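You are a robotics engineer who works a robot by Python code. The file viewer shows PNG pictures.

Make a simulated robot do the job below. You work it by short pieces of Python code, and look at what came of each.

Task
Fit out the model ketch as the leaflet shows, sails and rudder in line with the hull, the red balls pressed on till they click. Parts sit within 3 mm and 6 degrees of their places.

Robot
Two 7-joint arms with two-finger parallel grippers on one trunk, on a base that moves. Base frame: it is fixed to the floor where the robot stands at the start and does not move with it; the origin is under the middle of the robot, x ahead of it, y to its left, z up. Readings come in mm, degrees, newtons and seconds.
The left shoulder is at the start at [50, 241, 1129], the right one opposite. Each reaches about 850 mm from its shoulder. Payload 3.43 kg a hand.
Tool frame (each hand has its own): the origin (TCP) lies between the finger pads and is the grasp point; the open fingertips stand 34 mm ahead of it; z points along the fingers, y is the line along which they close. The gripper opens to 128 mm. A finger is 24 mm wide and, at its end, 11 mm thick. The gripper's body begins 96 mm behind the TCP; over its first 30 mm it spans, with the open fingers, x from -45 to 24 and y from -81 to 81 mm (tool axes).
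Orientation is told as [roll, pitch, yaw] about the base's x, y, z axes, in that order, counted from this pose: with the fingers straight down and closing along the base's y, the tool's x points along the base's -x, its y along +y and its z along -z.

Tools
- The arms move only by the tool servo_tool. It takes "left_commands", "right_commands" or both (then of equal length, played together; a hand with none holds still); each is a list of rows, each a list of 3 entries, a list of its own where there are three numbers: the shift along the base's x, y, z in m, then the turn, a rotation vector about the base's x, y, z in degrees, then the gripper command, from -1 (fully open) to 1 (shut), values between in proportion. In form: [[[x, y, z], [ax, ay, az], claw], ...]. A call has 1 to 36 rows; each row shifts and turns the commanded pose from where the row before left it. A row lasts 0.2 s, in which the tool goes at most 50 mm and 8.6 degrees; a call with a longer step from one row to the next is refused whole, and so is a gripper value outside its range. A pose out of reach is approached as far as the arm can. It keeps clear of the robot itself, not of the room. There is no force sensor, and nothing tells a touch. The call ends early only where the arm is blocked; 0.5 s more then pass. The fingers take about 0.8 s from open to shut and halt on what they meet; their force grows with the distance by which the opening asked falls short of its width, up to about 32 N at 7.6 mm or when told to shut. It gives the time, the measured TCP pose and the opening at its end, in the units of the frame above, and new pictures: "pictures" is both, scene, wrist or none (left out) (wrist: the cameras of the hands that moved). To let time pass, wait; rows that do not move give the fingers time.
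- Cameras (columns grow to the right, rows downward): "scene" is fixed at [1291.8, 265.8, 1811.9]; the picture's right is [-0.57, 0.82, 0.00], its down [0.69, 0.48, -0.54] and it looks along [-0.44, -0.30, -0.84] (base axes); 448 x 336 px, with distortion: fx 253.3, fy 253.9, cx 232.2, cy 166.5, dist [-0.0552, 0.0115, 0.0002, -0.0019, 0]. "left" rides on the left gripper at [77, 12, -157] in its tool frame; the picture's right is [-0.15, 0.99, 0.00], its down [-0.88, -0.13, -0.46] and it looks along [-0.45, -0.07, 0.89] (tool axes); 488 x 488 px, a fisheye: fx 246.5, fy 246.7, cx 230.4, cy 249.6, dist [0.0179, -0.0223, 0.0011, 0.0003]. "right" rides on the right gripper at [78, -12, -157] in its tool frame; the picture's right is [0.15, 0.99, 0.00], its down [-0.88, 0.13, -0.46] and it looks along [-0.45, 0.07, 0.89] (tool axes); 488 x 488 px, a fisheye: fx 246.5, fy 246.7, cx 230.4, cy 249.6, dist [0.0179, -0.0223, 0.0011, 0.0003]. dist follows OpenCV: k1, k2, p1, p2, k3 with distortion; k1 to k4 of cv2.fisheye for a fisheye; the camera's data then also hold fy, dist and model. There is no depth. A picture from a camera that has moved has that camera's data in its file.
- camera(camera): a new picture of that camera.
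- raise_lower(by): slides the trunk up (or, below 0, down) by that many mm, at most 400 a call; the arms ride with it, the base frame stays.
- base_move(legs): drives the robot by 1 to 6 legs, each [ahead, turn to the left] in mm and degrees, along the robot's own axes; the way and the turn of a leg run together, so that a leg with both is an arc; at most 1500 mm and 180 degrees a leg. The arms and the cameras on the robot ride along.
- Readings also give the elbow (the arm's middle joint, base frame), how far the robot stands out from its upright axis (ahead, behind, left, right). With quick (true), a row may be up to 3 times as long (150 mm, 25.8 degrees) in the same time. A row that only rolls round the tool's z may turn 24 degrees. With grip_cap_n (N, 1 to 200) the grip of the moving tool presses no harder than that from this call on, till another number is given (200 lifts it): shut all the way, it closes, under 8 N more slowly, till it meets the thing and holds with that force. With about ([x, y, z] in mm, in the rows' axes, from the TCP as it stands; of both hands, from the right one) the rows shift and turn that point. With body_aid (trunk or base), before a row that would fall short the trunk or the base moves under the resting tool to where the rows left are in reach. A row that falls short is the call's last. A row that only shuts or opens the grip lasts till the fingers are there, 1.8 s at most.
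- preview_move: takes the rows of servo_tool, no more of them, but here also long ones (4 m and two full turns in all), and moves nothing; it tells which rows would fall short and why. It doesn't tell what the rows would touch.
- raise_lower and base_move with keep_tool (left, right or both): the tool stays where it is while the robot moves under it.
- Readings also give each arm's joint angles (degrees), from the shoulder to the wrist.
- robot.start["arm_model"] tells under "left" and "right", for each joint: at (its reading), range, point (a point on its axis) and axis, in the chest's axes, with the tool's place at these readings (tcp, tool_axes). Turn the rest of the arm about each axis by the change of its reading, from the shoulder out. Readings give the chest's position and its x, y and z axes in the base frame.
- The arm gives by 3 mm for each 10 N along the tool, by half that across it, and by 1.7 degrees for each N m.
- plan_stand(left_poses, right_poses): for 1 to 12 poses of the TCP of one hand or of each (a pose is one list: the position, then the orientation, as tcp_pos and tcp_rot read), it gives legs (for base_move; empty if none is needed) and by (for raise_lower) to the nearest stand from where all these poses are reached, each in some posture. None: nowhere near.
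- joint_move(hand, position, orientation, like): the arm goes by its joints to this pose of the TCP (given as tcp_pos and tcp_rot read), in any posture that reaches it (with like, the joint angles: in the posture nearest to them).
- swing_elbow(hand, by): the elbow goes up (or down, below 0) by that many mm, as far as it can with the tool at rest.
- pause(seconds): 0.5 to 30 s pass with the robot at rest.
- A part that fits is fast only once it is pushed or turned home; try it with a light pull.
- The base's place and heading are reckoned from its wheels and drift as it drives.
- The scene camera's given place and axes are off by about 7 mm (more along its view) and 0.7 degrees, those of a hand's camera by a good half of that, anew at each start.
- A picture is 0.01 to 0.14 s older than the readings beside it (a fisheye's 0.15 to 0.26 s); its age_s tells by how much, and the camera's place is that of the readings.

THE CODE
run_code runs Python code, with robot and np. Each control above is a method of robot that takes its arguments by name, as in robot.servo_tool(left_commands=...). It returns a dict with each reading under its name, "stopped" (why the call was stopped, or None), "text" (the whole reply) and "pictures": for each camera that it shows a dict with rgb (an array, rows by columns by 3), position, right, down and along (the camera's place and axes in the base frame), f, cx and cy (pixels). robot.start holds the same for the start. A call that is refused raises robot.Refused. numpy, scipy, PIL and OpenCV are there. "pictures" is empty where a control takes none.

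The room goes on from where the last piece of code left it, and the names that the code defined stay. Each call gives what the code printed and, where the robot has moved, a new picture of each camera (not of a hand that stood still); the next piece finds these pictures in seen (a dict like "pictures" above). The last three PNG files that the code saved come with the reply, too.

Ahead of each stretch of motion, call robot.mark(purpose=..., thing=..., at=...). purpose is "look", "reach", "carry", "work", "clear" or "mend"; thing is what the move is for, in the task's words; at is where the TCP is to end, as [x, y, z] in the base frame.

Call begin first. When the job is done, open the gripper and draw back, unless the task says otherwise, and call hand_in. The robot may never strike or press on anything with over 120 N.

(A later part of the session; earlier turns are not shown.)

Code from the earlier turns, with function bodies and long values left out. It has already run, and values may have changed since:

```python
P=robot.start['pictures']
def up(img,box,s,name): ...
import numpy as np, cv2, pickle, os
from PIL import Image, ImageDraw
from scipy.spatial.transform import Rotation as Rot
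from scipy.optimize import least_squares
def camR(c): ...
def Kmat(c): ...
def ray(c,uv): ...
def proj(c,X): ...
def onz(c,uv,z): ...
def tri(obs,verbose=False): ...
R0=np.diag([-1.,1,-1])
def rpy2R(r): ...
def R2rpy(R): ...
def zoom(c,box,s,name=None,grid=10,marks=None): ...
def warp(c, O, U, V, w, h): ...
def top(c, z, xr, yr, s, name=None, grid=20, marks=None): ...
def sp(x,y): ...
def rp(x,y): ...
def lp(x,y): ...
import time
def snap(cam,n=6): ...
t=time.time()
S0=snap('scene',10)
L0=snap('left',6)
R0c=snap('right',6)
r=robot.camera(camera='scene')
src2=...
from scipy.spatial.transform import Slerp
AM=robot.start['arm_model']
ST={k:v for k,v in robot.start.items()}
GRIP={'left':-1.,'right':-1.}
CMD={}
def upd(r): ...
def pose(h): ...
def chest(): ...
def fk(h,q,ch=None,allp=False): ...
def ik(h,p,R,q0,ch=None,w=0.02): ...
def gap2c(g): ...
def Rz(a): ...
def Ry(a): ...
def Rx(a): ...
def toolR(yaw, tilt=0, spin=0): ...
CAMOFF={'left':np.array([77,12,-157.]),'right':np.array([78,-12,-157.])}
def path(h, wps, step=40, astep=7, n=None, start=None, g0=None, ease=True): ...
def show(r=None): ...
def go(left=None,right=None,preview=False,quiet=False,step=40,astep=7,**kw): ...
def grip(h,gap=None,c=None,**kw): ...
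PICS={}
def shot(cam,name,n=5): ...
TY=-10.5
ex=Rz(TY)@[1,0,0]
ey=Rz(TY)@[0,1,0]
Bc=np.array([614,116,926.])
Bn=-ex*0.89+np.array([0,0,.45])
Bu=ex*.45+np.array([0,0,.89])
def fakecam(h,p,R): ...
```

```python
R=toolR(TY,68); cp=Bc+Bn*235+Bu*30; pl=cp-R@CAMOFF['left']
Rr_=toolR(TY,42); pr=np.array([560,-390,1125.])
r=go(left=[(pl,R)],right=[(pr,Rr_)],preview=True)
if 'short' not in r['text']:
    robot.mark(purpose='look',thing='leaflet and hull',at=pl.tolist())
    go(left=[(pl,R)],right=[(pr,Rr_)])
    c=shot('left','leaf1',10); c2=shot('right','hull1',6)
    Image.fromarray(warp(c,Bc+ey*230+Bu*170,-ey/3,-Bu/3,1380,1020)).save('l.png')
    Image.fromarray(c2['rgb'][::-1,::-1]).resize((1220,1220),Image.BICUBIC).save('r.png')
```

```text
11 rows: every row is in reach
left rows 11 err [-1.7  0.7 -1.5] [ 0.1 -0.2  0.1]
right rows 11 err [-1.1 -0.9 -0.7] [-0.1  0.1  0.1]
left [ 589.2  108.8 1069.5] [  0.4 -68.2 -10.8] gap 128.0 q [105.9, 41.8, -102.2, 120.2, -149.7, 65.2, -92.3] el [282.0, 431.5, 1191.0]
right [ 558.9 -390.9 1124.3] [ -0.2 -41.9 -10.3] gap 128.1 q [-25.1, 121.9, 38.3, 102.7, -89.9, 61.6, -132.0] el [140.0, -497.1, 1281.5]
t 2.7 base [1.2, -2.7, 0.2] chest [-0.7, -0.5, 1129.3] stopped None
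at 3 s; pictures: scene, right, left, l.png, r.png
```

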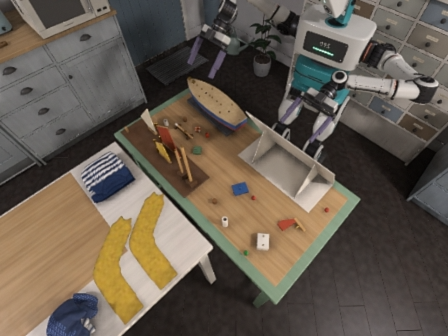

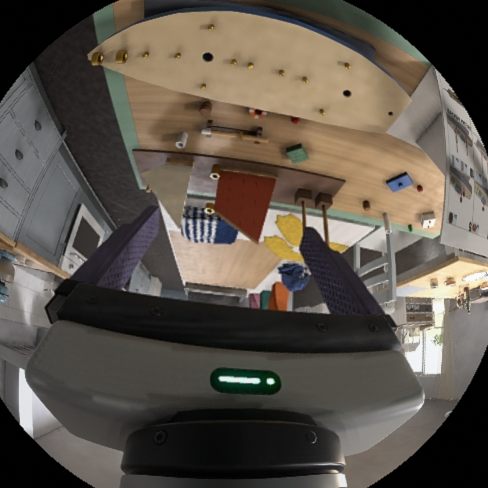

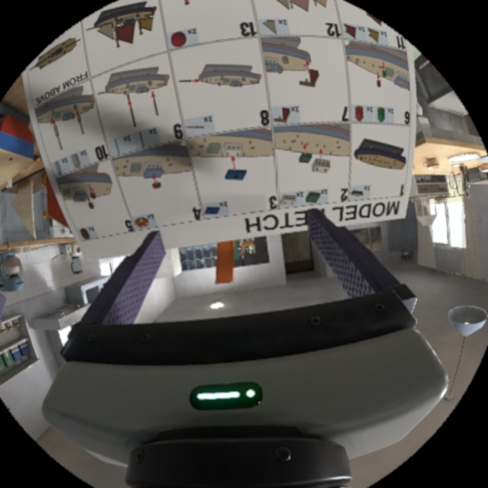

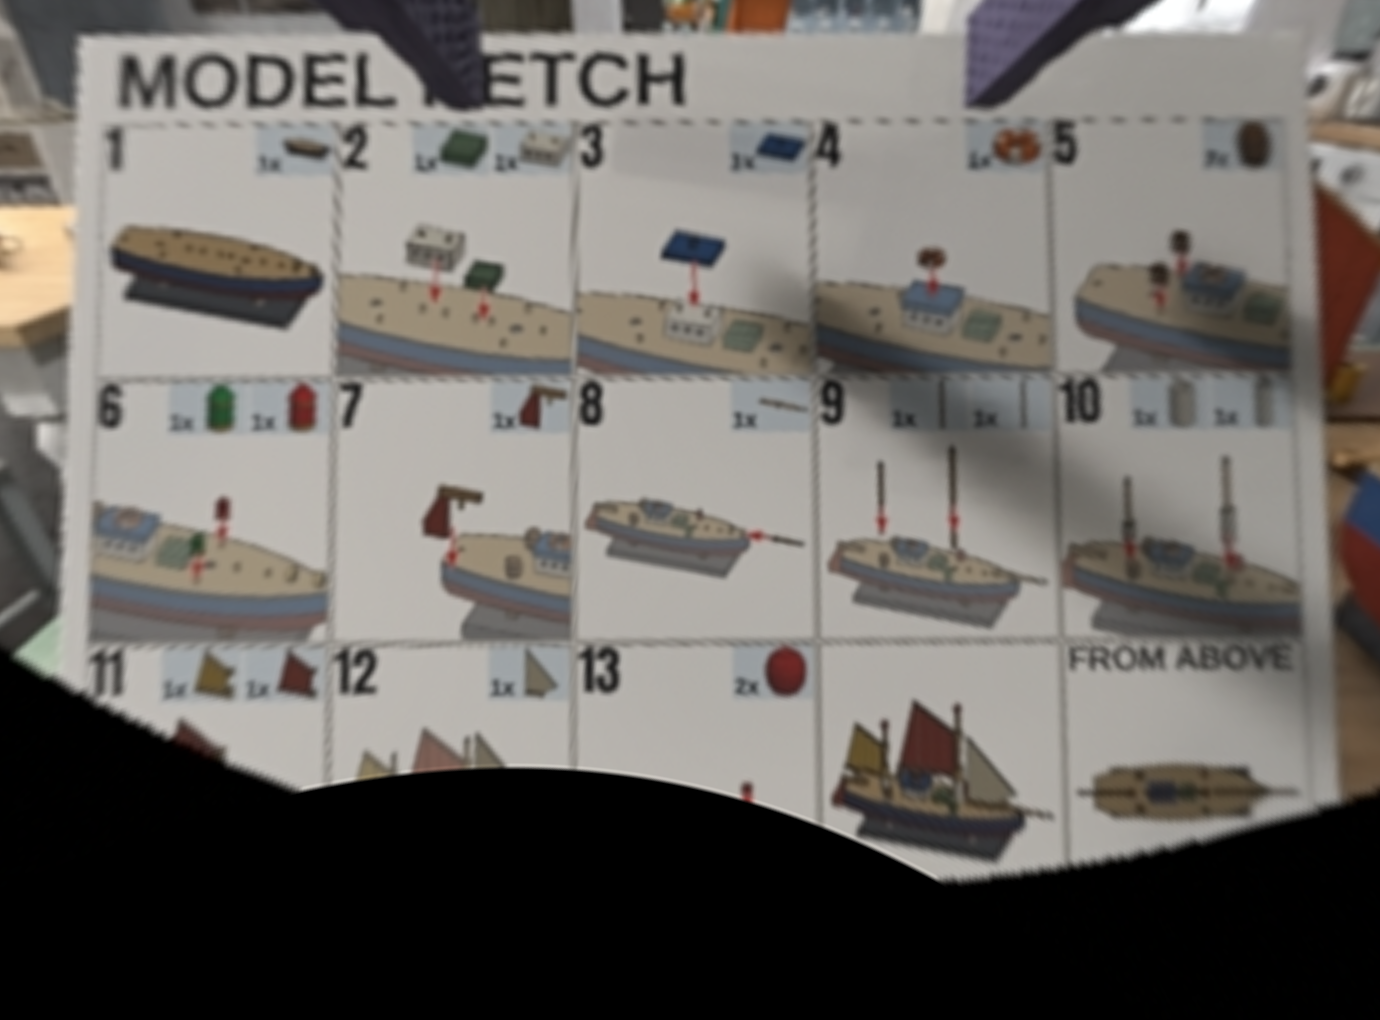

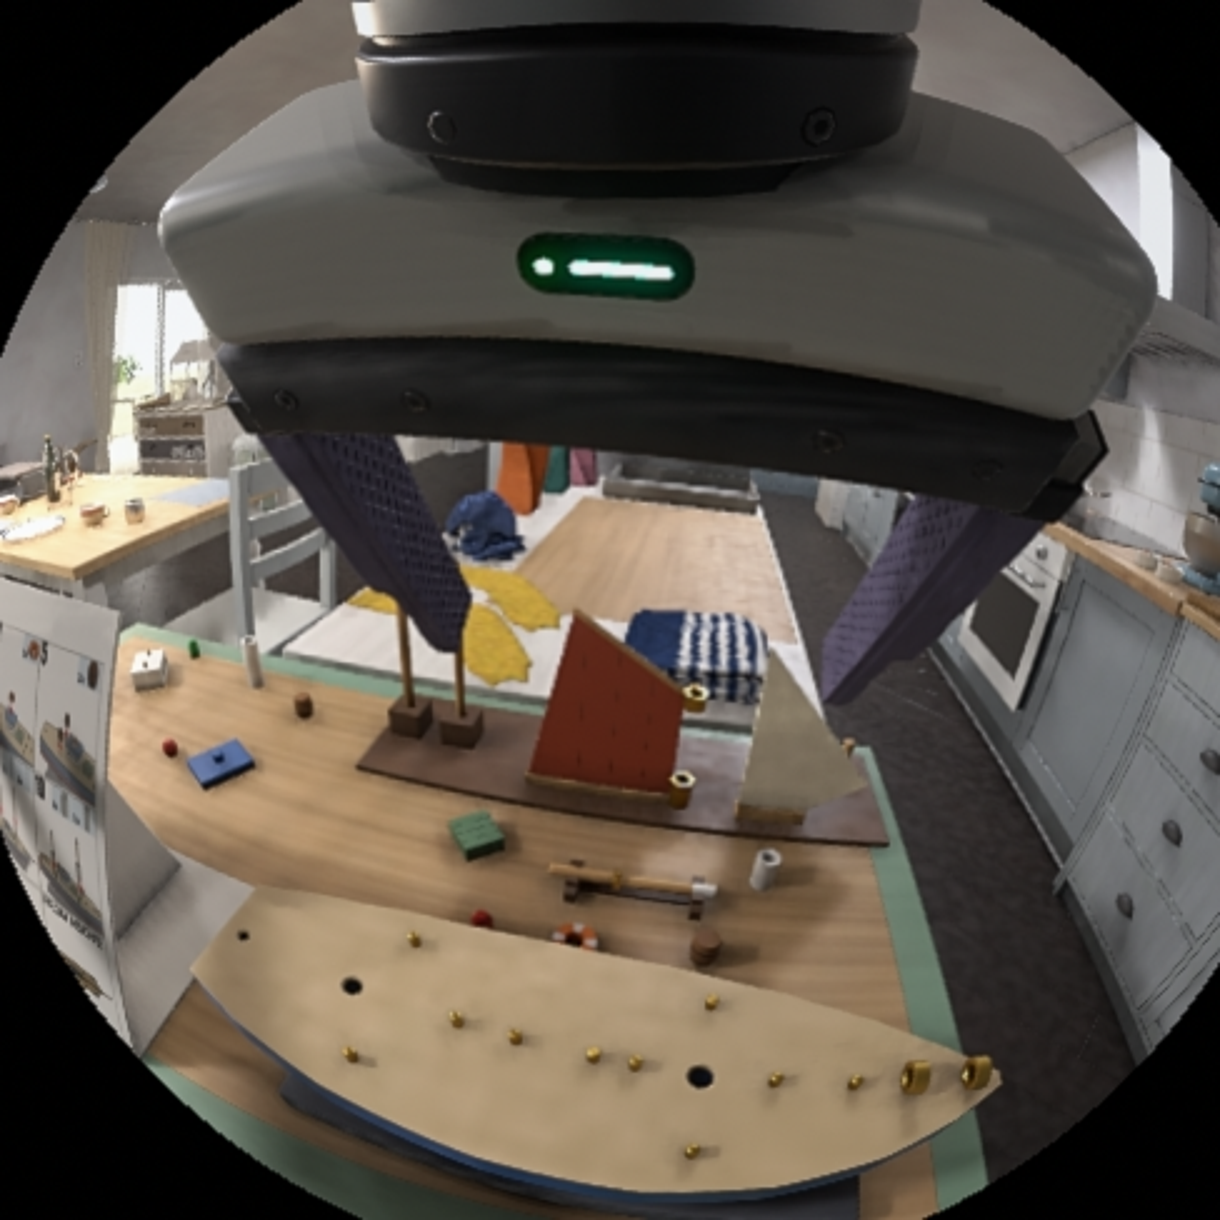

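```python
from scipy.ndimage import gaussian_filter
def sharpen(c,sig=0.9,it=25):
    f=c.get('f32',c['rgb'].astype(np.float32))+1
    u=f.copy()
    G=lambda a:cv2.GaussianBlur(a,(0,0),sig)
    for i in range(it): u=u*G(f/(G(u)+1e-3))
    d=dict(c); d['rgb']=np.clip(u-1,0,255).astype(np.uint8); return d
c=shot('left','leaf1',20)
cs=sharpen(c)
def leaf(cs,x0,y0,x1,y1,s,name,g=1.25):
    O=Bc+ey*(230-x0/3)+Bu*(170-y0/3)
    im=warp(cs,O,-ey/s,-Bu/s,int((x1-x0)/3*s),int((y1-y0)/3*s))
    Image.fromarray(np.clip(im*g,0,255).astype(np.uint8)).save(name)
leaf(cs,330,115,1310,385,5,'a.png'); leaf(cs,85,375,820,645,6,'b.png'); leaf(cs,810,375,1320,880,7,'c.png')
```

```text
at 3 s; pictures: a.png, b.png, c.png
```

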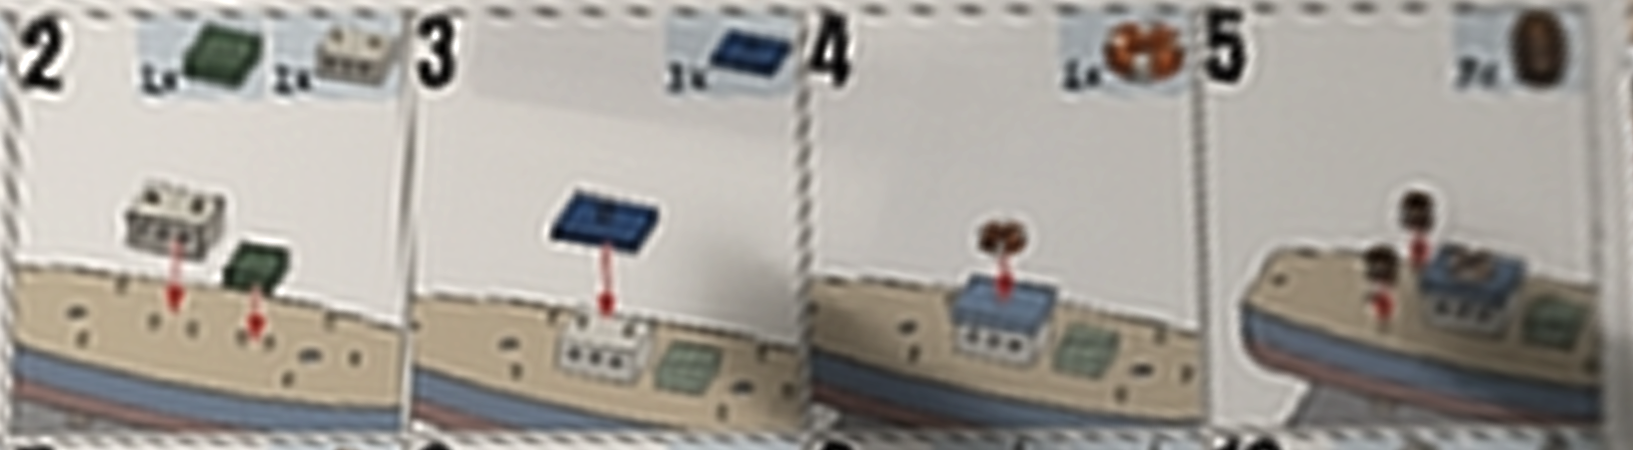

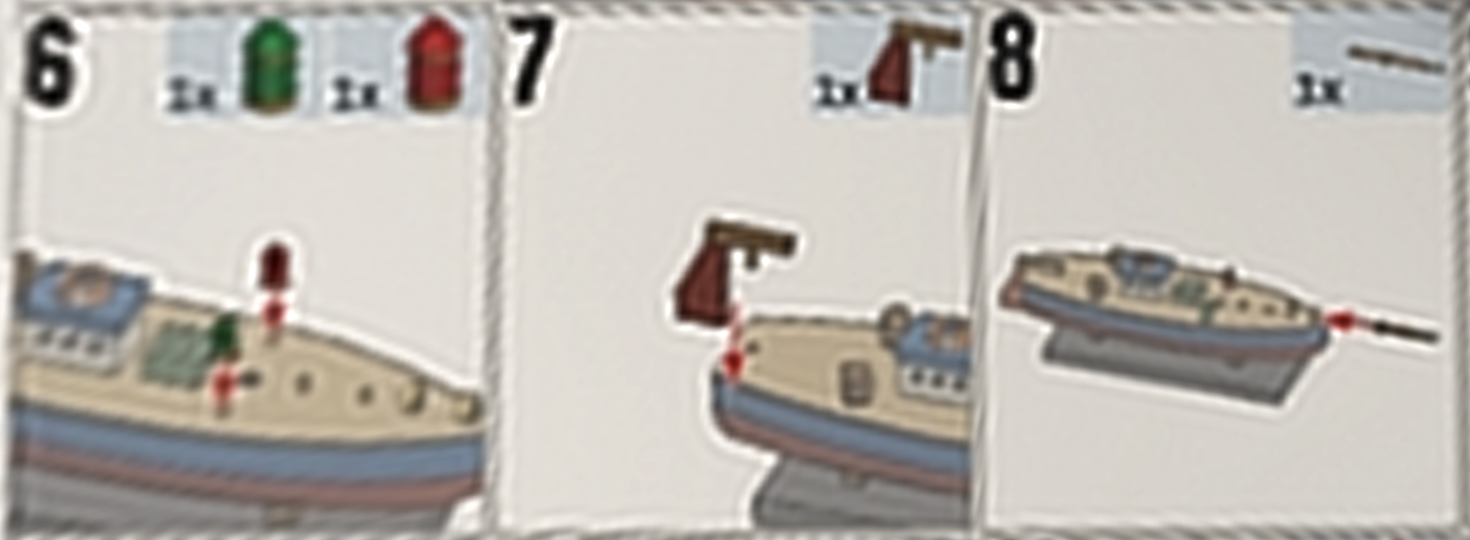

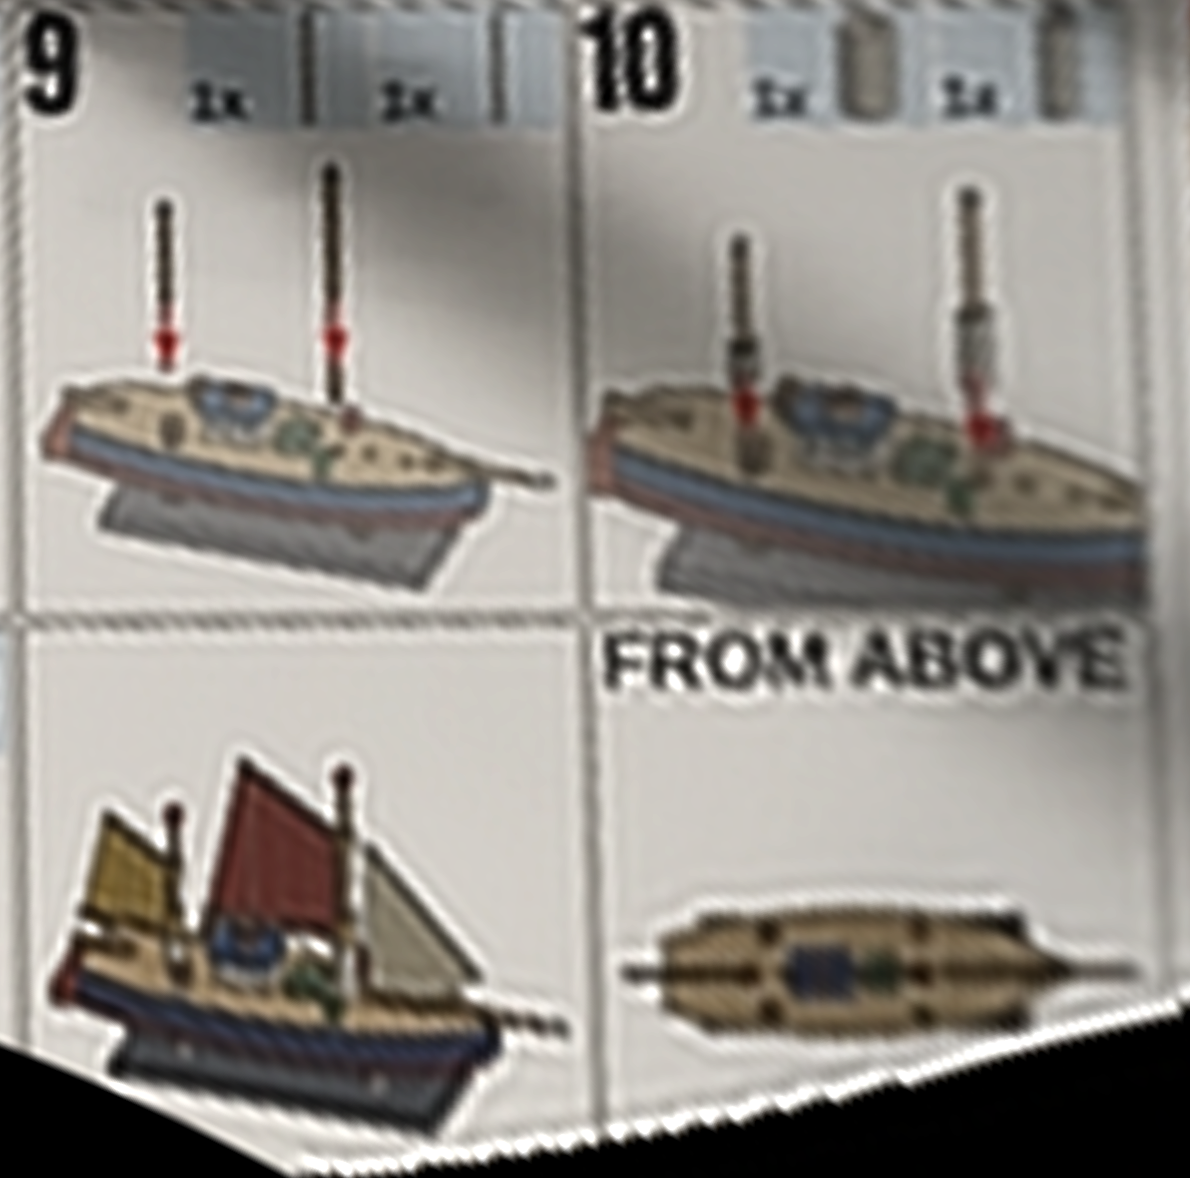

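```python
c2=shot('right','hull1',12); h1=sharpen(c2,0.6,10)
def zr(c,box,s,name=None,grid=10,marks=None,g=1.0):
    # zoom, turned upright (180 deg); labels are true pixel coordinates
    x0,y0,x1,y1=[int(round(b)) for b in box]
    a=np.clip(c['rgb'].astype(float)*g,0,255).astype(np.uint8)
    im=Image.fromarray(a).crop((x0,y0,x1,y1)).resize((int((x1-x0)*s),int((y1-y0)*s)),Image.BICUBIC).rotate(180)
    d=ImageDraw.Draw(im); fx=lambda x:(x1-x-.5)*s; fy=lambda y:(y1-y-.5)*s
    if grid:
        for x in range((x0//grid+1)*grid,x1,grid): d.line([fx(x),0,fx(x),6],fill=(0,255,255)); d.text((fx(x)+2,6),str(x),fill=(0,255,255))
        for y in range((y0//grid+1)*grid,y1,grid): d.line([0,fy(y),6,fy(y)],fill=(0,255,255)); d.text((8,fy(y)-5),str(y),fill=(0,255,255))
    if marks is not None:
        for m in np.array(marks).reshape(-1,2):
            X,Y=fx(m[0]),fy(m[1]); d.ellipse([X-1.2,Y-1.2,X+1.2,Y+1.2],fill=(0,255,0))
    if name: im.save(name)
    return im
zr(h1,(130,95,350,260),6.5,'a.png',g=1.2)
zr(h1,(80,0,420,140),4.4,'b.png')
zr(h1,(330,160,450,245),10,'c.png')
```

```text
at 3 s; pictures: a.png, b.png, c.png
```

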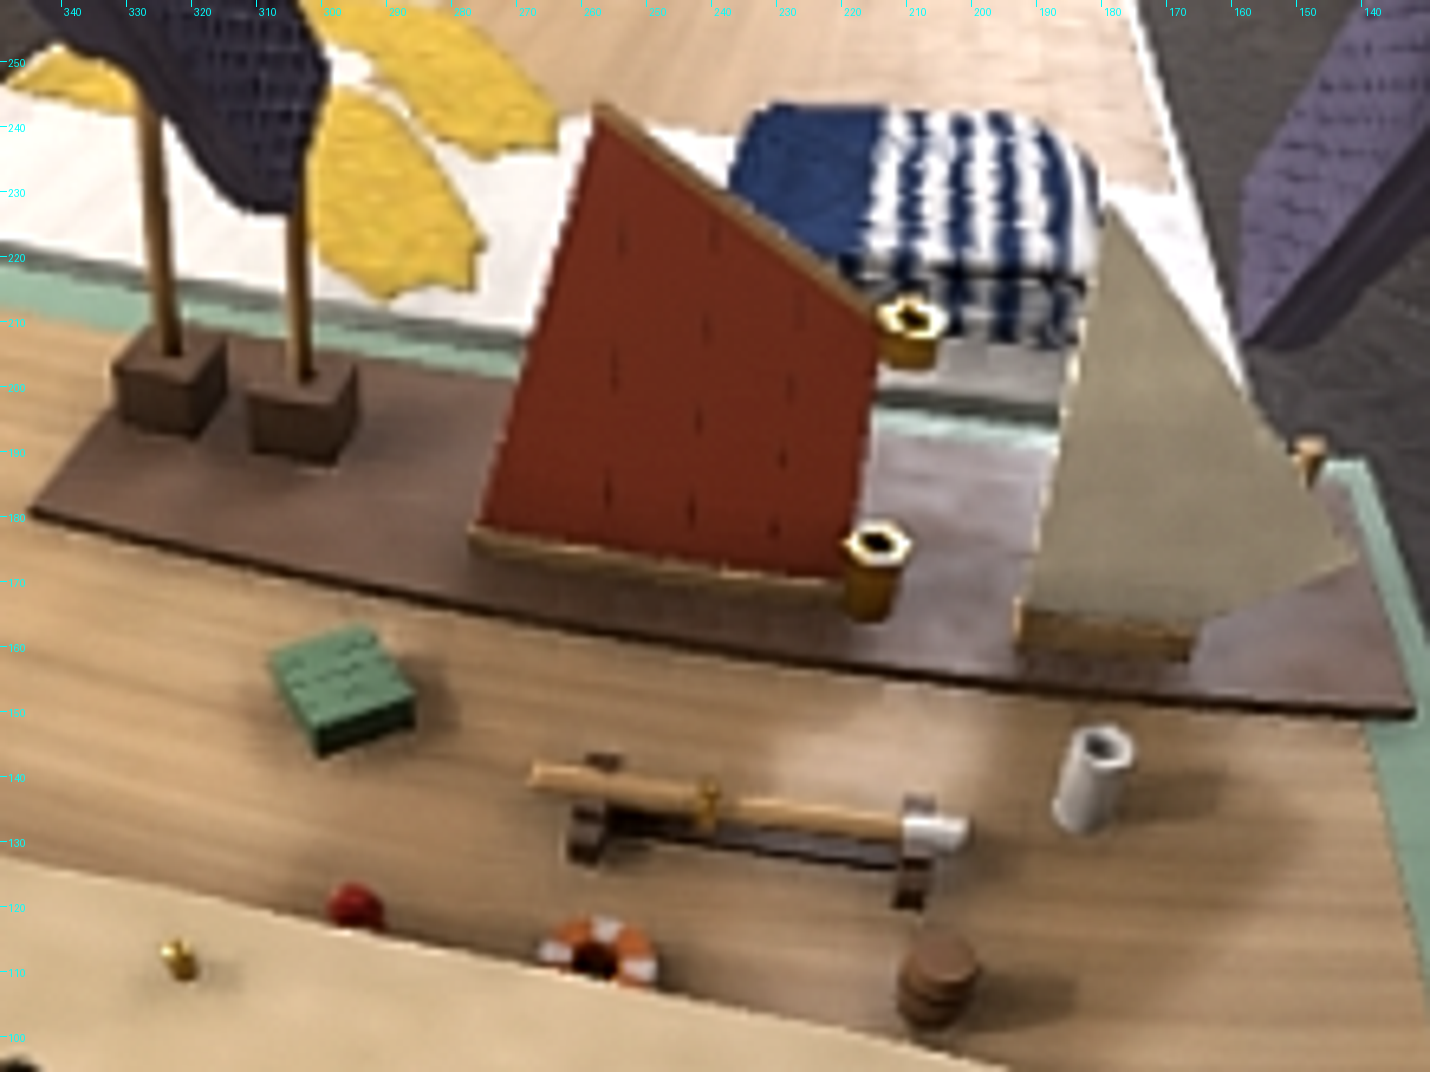

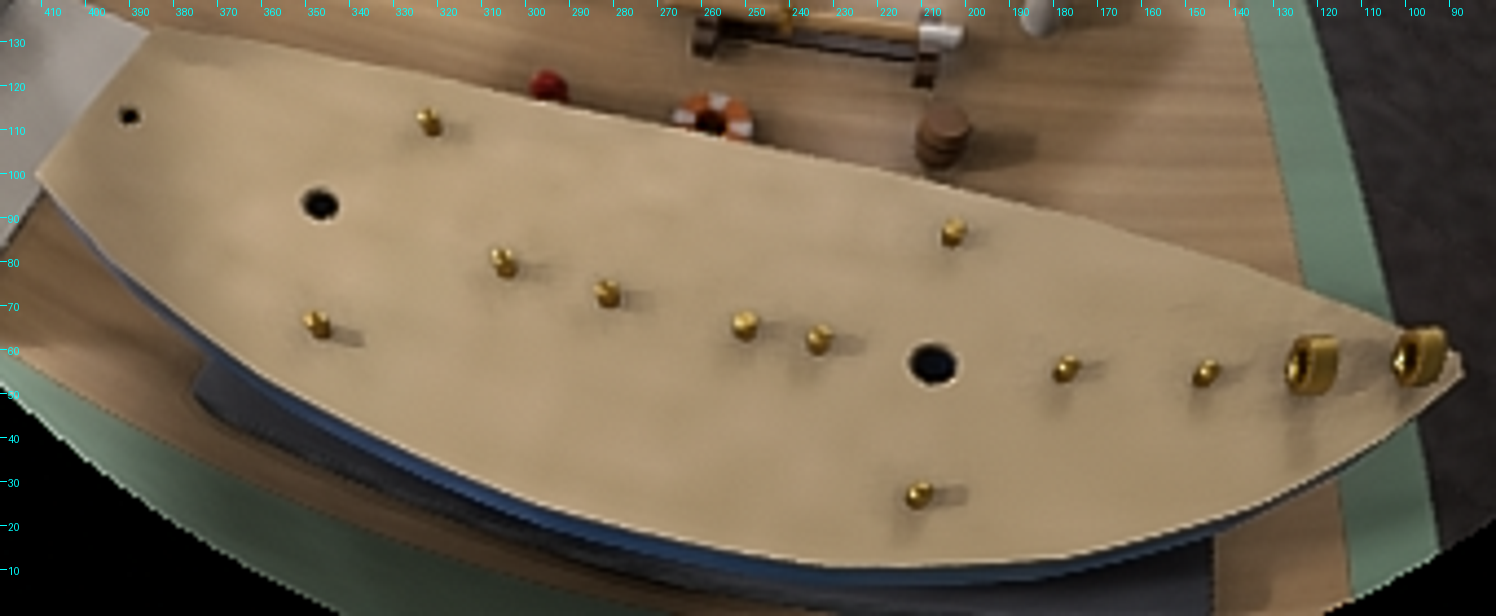

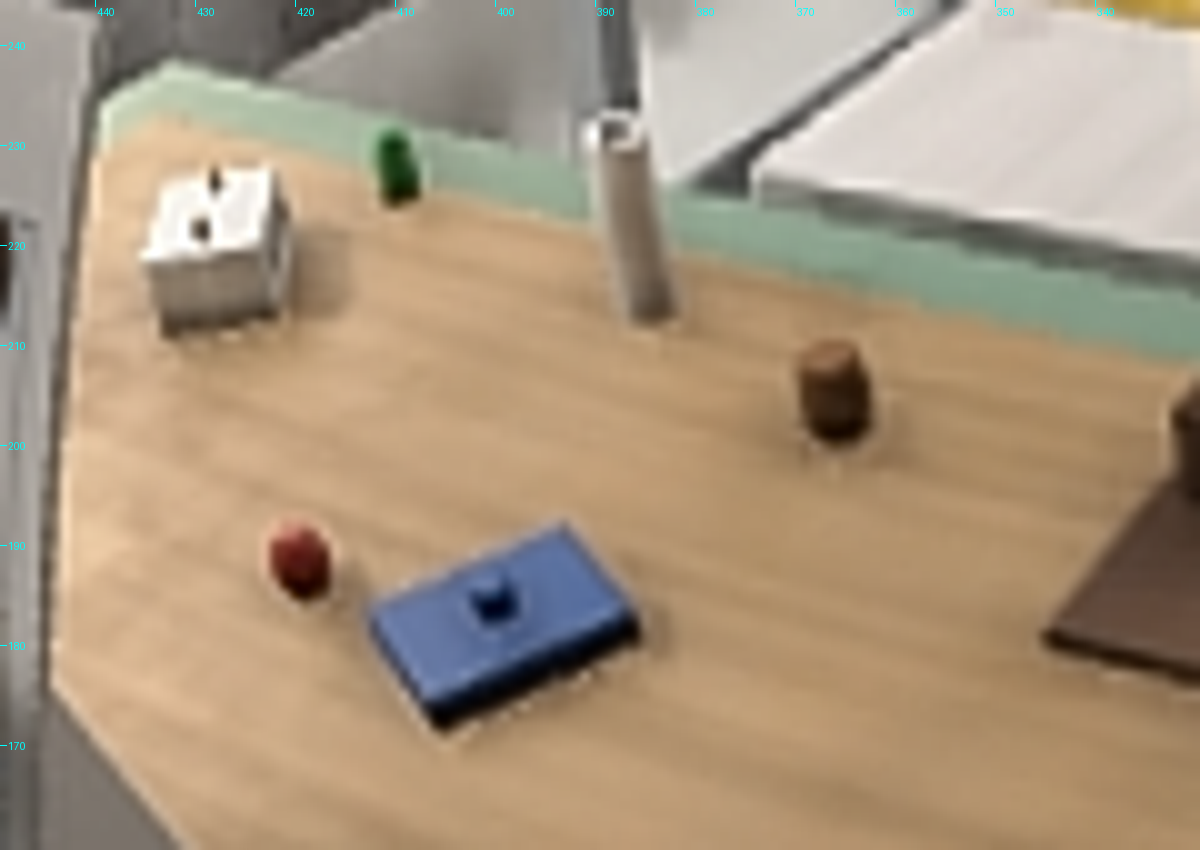

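```python
PICS['S0']=S0; S0['cam']='scene'; S0['base']=[1.2,-2.7,.2]
for nm,c,h in(('L0',L0,'left'),('R0',R0c,'right')):
    c['cam']=h; c['base']=[1.2,-2.7,.2]; c['tcp']=np.array(robot.start[h+'_tcp_pos']); c['R']=rpy2R(robot.start[h+'_tcp_rot']); PICS[nm]=c
zoom(sharpen(S0,0.6,10),(180,72,255,135),16,'a.png',grid=5)
top(h1,900,(420,660),(-620,-130),3,'b.png')
top(h1,790,(600,1100),(-680,280),1.5,'c.png',grid=50)
for k in('hull1','R0','leaf1','L0'):
    c=PICS[k]; print(k,c['R'].T@(c['position']-c['tcp']), (c['R'].T@camR(c)).round(4).tolist())
```

```text
hull1 [  77.1   -10.05 -156.47] [[0.1456, -0.8803, -0.4515], [0.9893, 0.1301, 0.0652], [0.0013, -0.4562, 0.8899]]
R0 [  77.2  -11.  -157.3] [[0.1458, -0.8808, -0.4504], [0.9893, 0.1297, 0.0667], [-0.0004, -0.4554, 0.8903]]
leaf1 [  78.42   12.15 -156.13] [[-0.1445, -0.8817, -0.4492], [0.9895, -0.1276, -0.0678], [0.0024, -0.4543, 0.8908]]
L0 [  77.61   11.31 -157.12] [[-0.1477, -0.8798, -0.4518], [0.989, -0.1303, -0.0696], [0.0024, -0.4571, 0.8894]]
at 3 s; pictures: a.png, b.png, c.png
```

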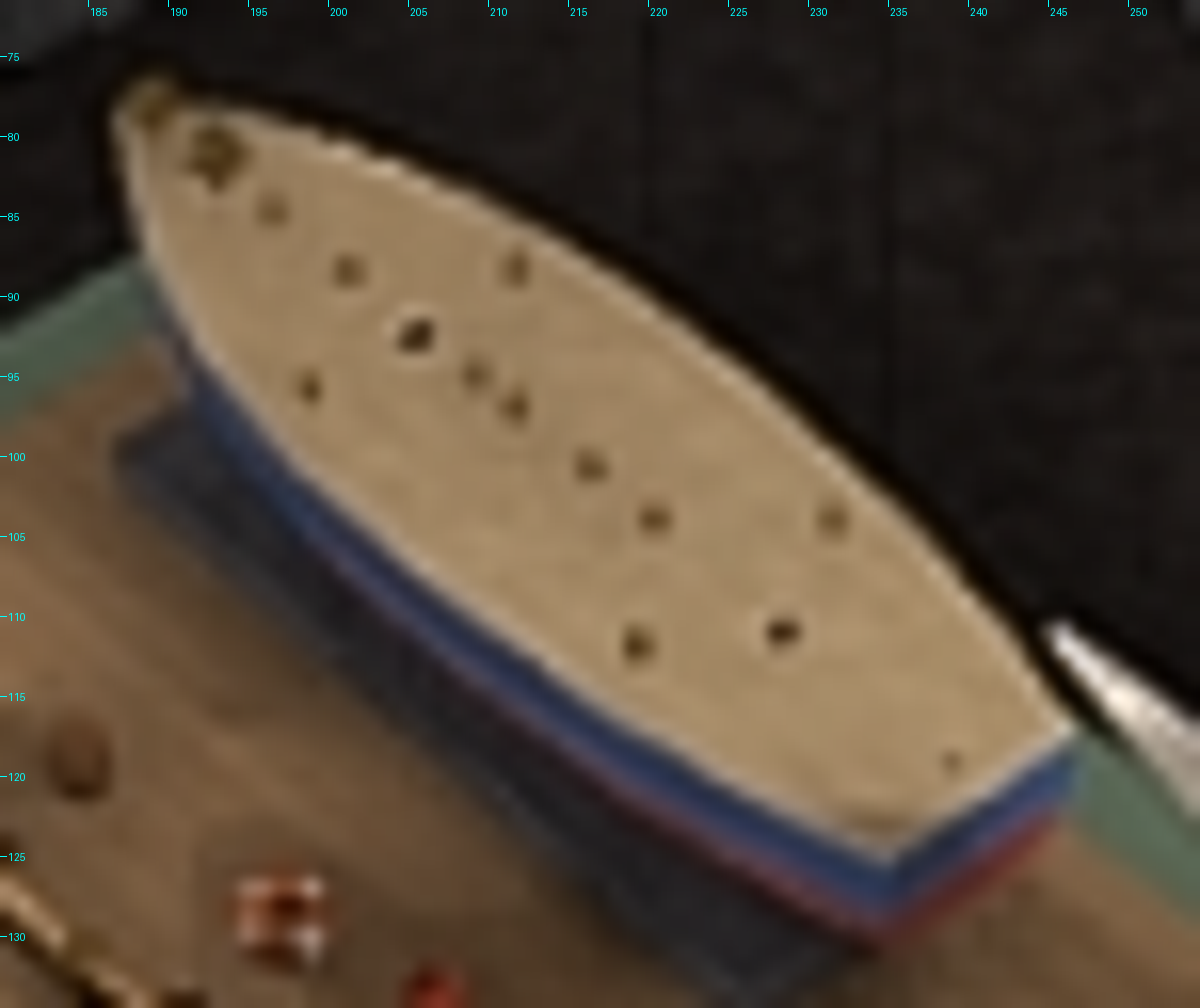

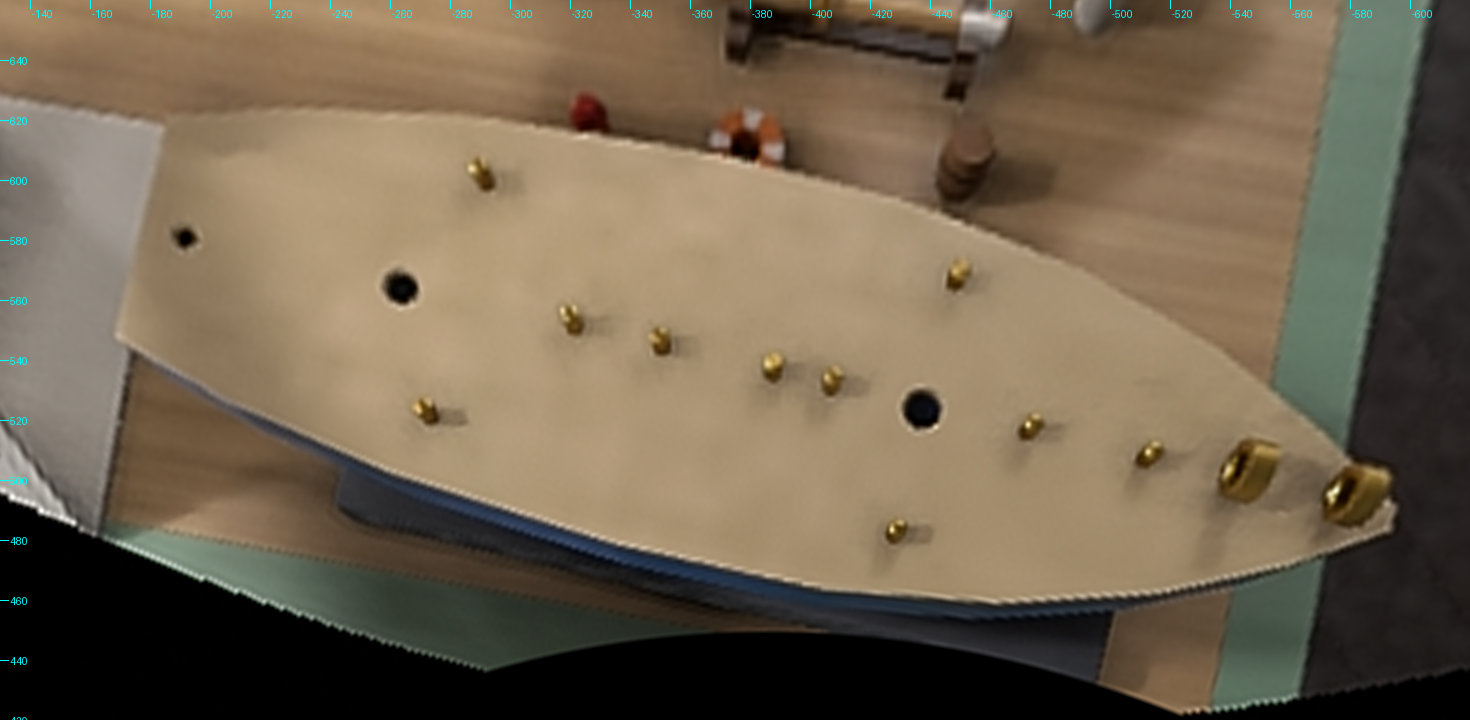

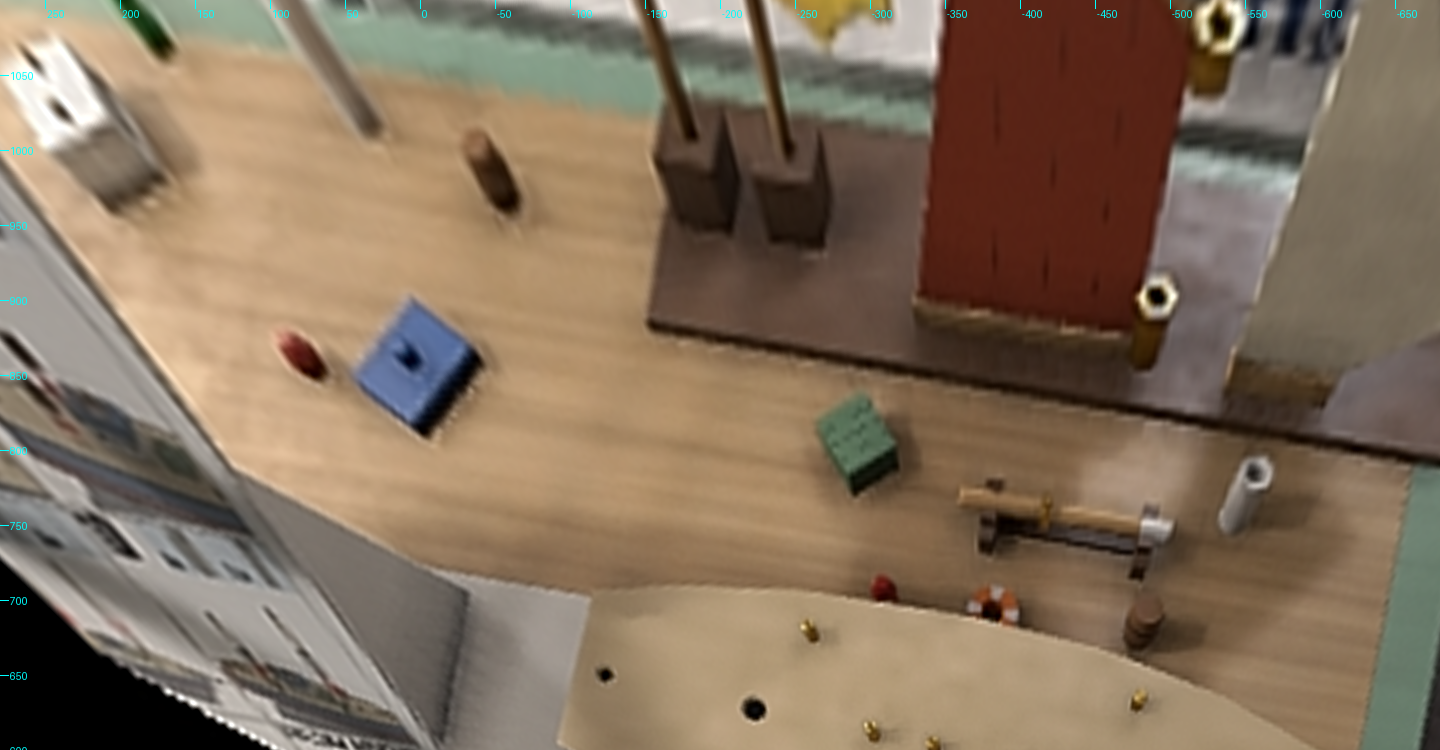

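```python
def a_s(x,y): return (180+x/16-.5,72+y/16-.5)
def b_h(x,y): return (420-x/4.4-.5,140-y/4.4-.5)
def a_h(x,y): return (350-x/6.5-.5,260-y/6.5-.5)
def c_h(x,y): return (450-x/10-.5,245-y/10-.5)
def s1(x,y): return (110+x/10-.5,95+y/10-.5)
def s2(x,y): return (200+x/9-.5,170+y/9-.5)
pairs={'hmain':(a_s(416,335),b_h(933,364)),'hmiz':(a_s(783,632),b_h(321,204)),'hrud':(a_s(952,762),b_h(129,116)),
'sternS':(a_s(1075,733),b_h(36,175)),'sternP':(a_s(890,852),b_h(150,30)),
'roofC':(s2(360,165),c_h(492,585)),'ball1':(s2(482,250),c_h(300,560)),'barrel2':(s2(130,280),c_h(834,390)),'slvL':(s2(225,443),c_h(616,130)),
'cabpin1':(s2(571,594),c_h(202,226)),'cabpin2':(s2(568,674),c_h(215,178)),'green':(s2(414,745),c_h(397,168)),
'hatch':(s1(873,548),a_h(342,675)),'slvS':(s1(553,258),a_h(1101,746)),'barrel1':(s1(748,243),a_h(938,980)),'ring':(s1(877,337),a_h(598,955)),
'bowtip':(s1(660,292),a_h(955,830)),'bowend':(s1(828,432),a_h(532,772)),'redpeak':(s1(580,325),a_h(598,103)),'jibtop':(s1(372,138),a_h(1108,203)),
'redring':(s1(458,288),a_h(912,317)),'rackC':(s1(995,822),a_h(30,512)),'mainbase':(s1(810,862),a_h(170,350)),'mizbase':(s1(722,778),a_h(300,377)),
'jibclew':(s1(310,212),a_h(1360,555)),'tabFL':(sp(770,1075),c_h(172,62)),'tabFR':(sp(42,312),a_h(1365,460))}
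for k,(a,b) in pairs.items():
    print(k,end=' '); tri([(S0,a),(c2,b)],True)
```

```text
hmain [ 518.4 -434.3  912.3] res [-0.1 -0.1  0.  -0. ]
hmiz [ 560.  -265.9  907.2] res [-1.2 -0.   0.3 -0.1]
hrud [ 576.7 -194.4  905.8] res [-1.6  0.2  0.5 -0.2]
sternS [ 545.1 -170.9  903.8] res [-1.7  0.4  0.5 -0.2]
sternP [ 614.4 -187.3  905.5] res [-0.9  0.1  0.3 -0.1]
roofC [841.2  -8.2 813.2] res [-0.8  0.1  0.5 -0.1]
ball1 [844.   63.7 805.6] res [-1.1  0.2  0.7 -0.1]
barrel2 [953.4 -64.  811.9] res [-0.4 -0.   0.3 -0.1]
slvL [1008.7   31.9  857.9] res [-0.6 -0.   0.5 -0.1]
cabpin1 [971.2 189.6 825.6] res [-0.8  0.1  0.8 -0.1]
cabpin2 [1001.9  206.8  825.7] res [-0.7  0.1  0.7 -0.1]
green [1059.3  166.6  805.7] res [-0.6  0.   0.6 -0.1]
hatch [ 783.  -295.8  816.7] res [-0.5 -0.1  0.2 -0.1]
slvS [ 740.7 -535.2  836.6] res [ 0.3  0.2 -0.1  0.1]
barrel1 [ 664.5 -473.9  819.5] res [-0.2 -0.1  0.1 -0. ]
ring [ 675.7 -380.7  815.9] res [-0.6 -0.2  0.2 -0.1]
bowtip [ 719.  -486.7  822.9] res [-0.1 -0.1  0.1 -0. ]
bowend [ 741.6 -359.7  820.7] res [-0.8 -0.3  0.3 -0.2]
redpeak [ 852.5 -370.   995.6] res [ 0.  0. -0.  0.]
jibtop [ 819.6 -526.2  987.9] res [ 0.7  0.8 -0.4  0.3]
redring [ 835.9 -474.7  935.8] res [ 0.7  0.5 -0.3  0.2]
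rackC [ 867.  -158.6  803.2] res [-0.6 -0.1  0.3 -0.1]
mainbase [ 942.5 -199.6  835. ] res [-0.4 -0.1  0.2 -0.1]
mizbase [ 930.9 -257.5  835.6] res [ 0.1  0.  -0.1  0. ]
jibclew [ 802.2 -641.9  862.4] res [ 0.1  0.1 -0.   0. ]
tabFL [1146.9  355.2  789.8] res [-0.4  0.1  0.5 -0. ]
tabFR [ 942.3 -720.6  804.7] res [-0. -0.  0. -0.]
at 3 s; pictures: none, as the robot has not moved
```

```python
zoom(R0c,(200,0,488,200),5,'a.png',grid=20); zoom(L0,(0,0,360,150),4,'b.png',grid=20)
S1=shot('scene','S1',4); zoom(S1,(250,0,370,180),7,'c.png')
tri([(R0c,(246,138)),(L0,(180,135))],True); tri([(R0c,(314,151)),(L0,(250,121))],True)
print(robot.plan_stand(left_poses=[[1059,167,830,0,-30,0],[987,198,830,0,-25,29]],right_poses=[[942,-200,950,0,-45,0],[783,-296,830,0,0,0]])['text'])
```

```text
[ 196.5 -120.8  446.1] res [-0.7  2.  -0.  -2.2]
[190.7 127.8 452. ] res [-0.5  1.1  0.1 -1.2]
legs: [[0.0, 21.8], [403.9, 0.0], [0.0, -36.8]]
by: 0.0
at 3 s; pictures: scene, a.png, b.png, c.png
```

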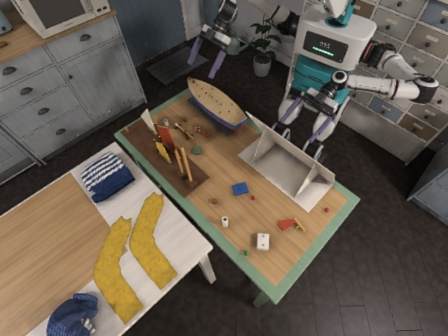

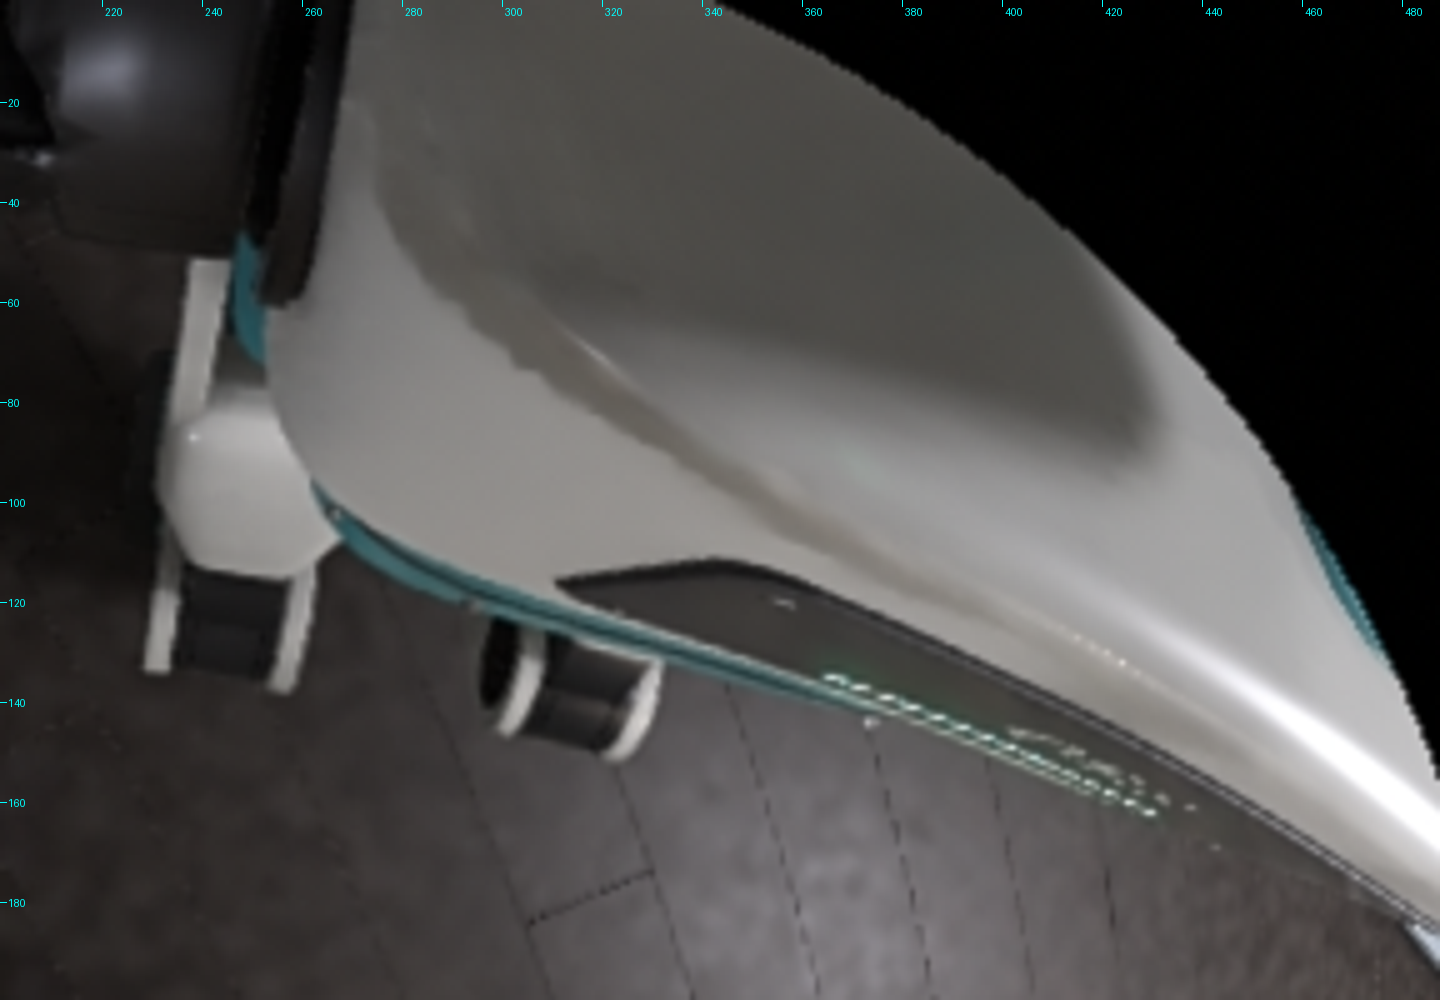

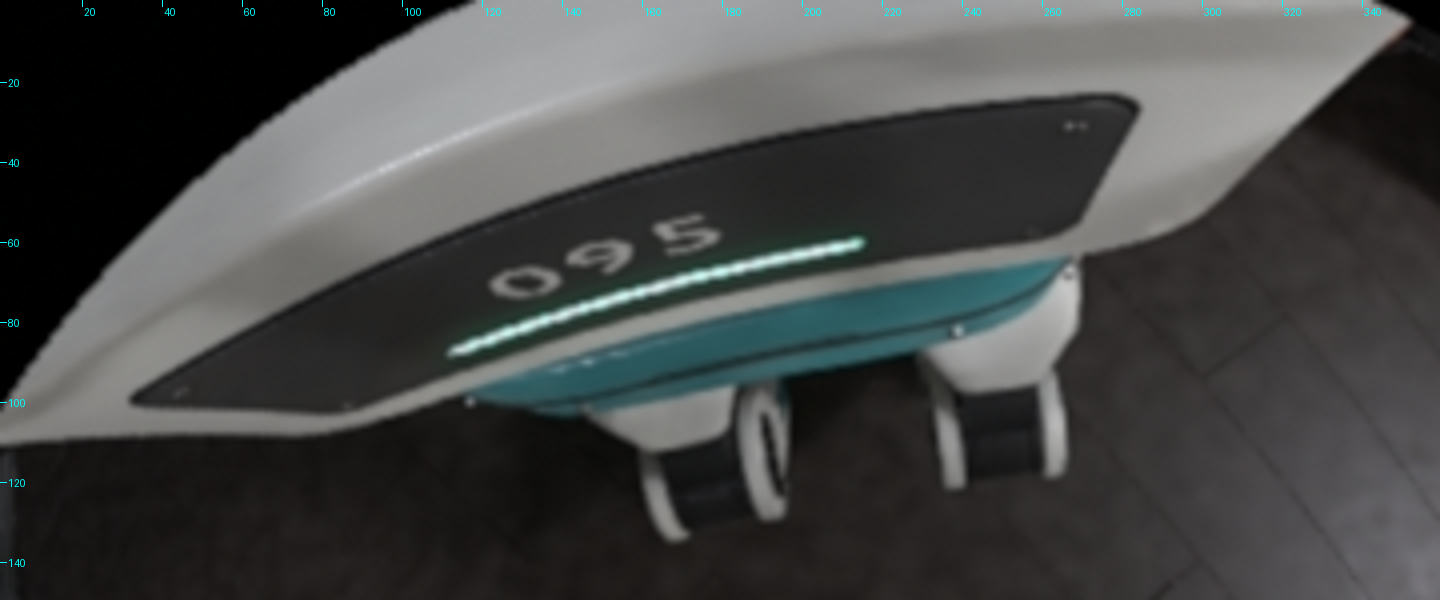

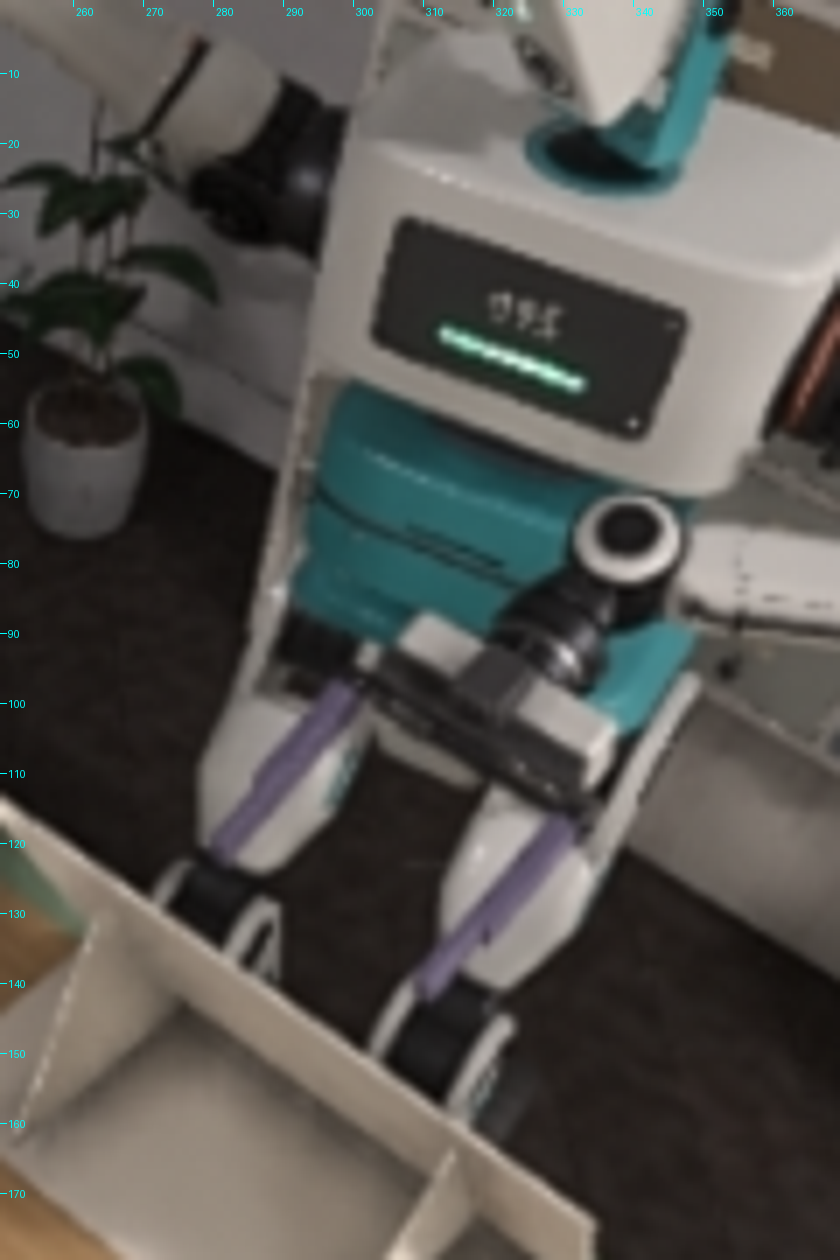

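```python
def s3(x,y): return (250+x/7-.5,y/7-.5)
def l4(x,y): return (x/4-.5,y/4-.5)
def r5(x,y): return (200+x/5-.5,y/5-.5)
tri([(S1,s3(440,333)),(L0,l4(450,351)),(R0c,r5(825,678))],True)
tri([(S1,s3(583,384)),(L0,l4(862,243)),(R0c,r5(1157,812))],True)
tri([(S1,s3(675,325)),(L0,l4(1076,126))],True)
for uv in [l4(800,382),l4(570,415),l4(1000,330),l4(1060,285)]:
    print([onz(L0,uv,z).round() for z in(900,800,700)])
for uv in [r5(400,595),r5(320,505),r5(700,665),r5(232,290)]:
    print([onz(R0c,uv,z).round() for z in(900,800,700)])
for p in [s3(400,640),s3(295,590),s3(635,730),s3(380,457),s3(560,520)]:
    v=ray(S1,p); print([ (S1['position']+v*(x-S1['position'][0])/v[0]).round() for x in(90,115)])
# table edge
for uv in [(390,252),(300,245.5),(200,241.5),(100,238.5)]:
    X=onz(L0,uv,793); print(X,X@ex,X@ey)
```

```text
[ 152.2  -49.8 1106. ] res [-0.4  2.6 -0.8 -1.2 -0.1  0.9]
[ 150.8   51.2 1103.3] res [-1.3  3.  -0.5 -1.8 -0.3  1.6]
[ 158.2   88.6 1179.5] res [-1.7 -0.   0.2 -0.2]
[array([150.,  13., 900.]), array([134.,   3., 800.]), array([117.,  -6., 700.])]
[array([141., -89., 900.]), array([ 122., -122.,  800.]), array([ 103., -155.,  700.])]
[array([140., 100., 900.]), array([121., 110., 800.]), array([102., 120., 700.])]
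[array([122., 128., 900.]), array([ 98., 144., 800.]), array([ 75., 161., 700.])]
[array([140., -98., 900.]), array([130., -80., 800.]), array([121., -62., 700.])]
[array([ 114., -130.,  900.]), array([  99., -119.,  800.]), array([  84., -108.,  700.])]
[array([137.,  14., 900.]), array([127.,  58., 800.]), array([117., 102., 700.])]
[array([  41., -170.,  900.]), array([   9., -169.,  800.]), array([ -23., -168.,  700.])]
[array([ 90., -31., 817.]), array([115., -25., 838.])]
[array([  90., -130.,  822.]), array([ 115., -122.,  843.])]
[array([ 90., 172., 828.]), array([115., 174., 849.])]
[array([ 90., -88., 970.]), array([115., -81., 987.])]
[array([ 90.,  58., 977.]), array([115.,  63., 994.])]
[577.98 471.92 793.  ] 482.3040386646298 569.3511796257791
[516.66 189.68 793.  ] 473.44397975768436 280.66201079168053
[469.44 -57.15 793.  ] 471.9935691516578 29.356714947060976
[ 418.64 -326.64  793.  ] 471.1588233856775 -244.87750581995078
at 3 s; pictures: none, as the robot has not moved
```

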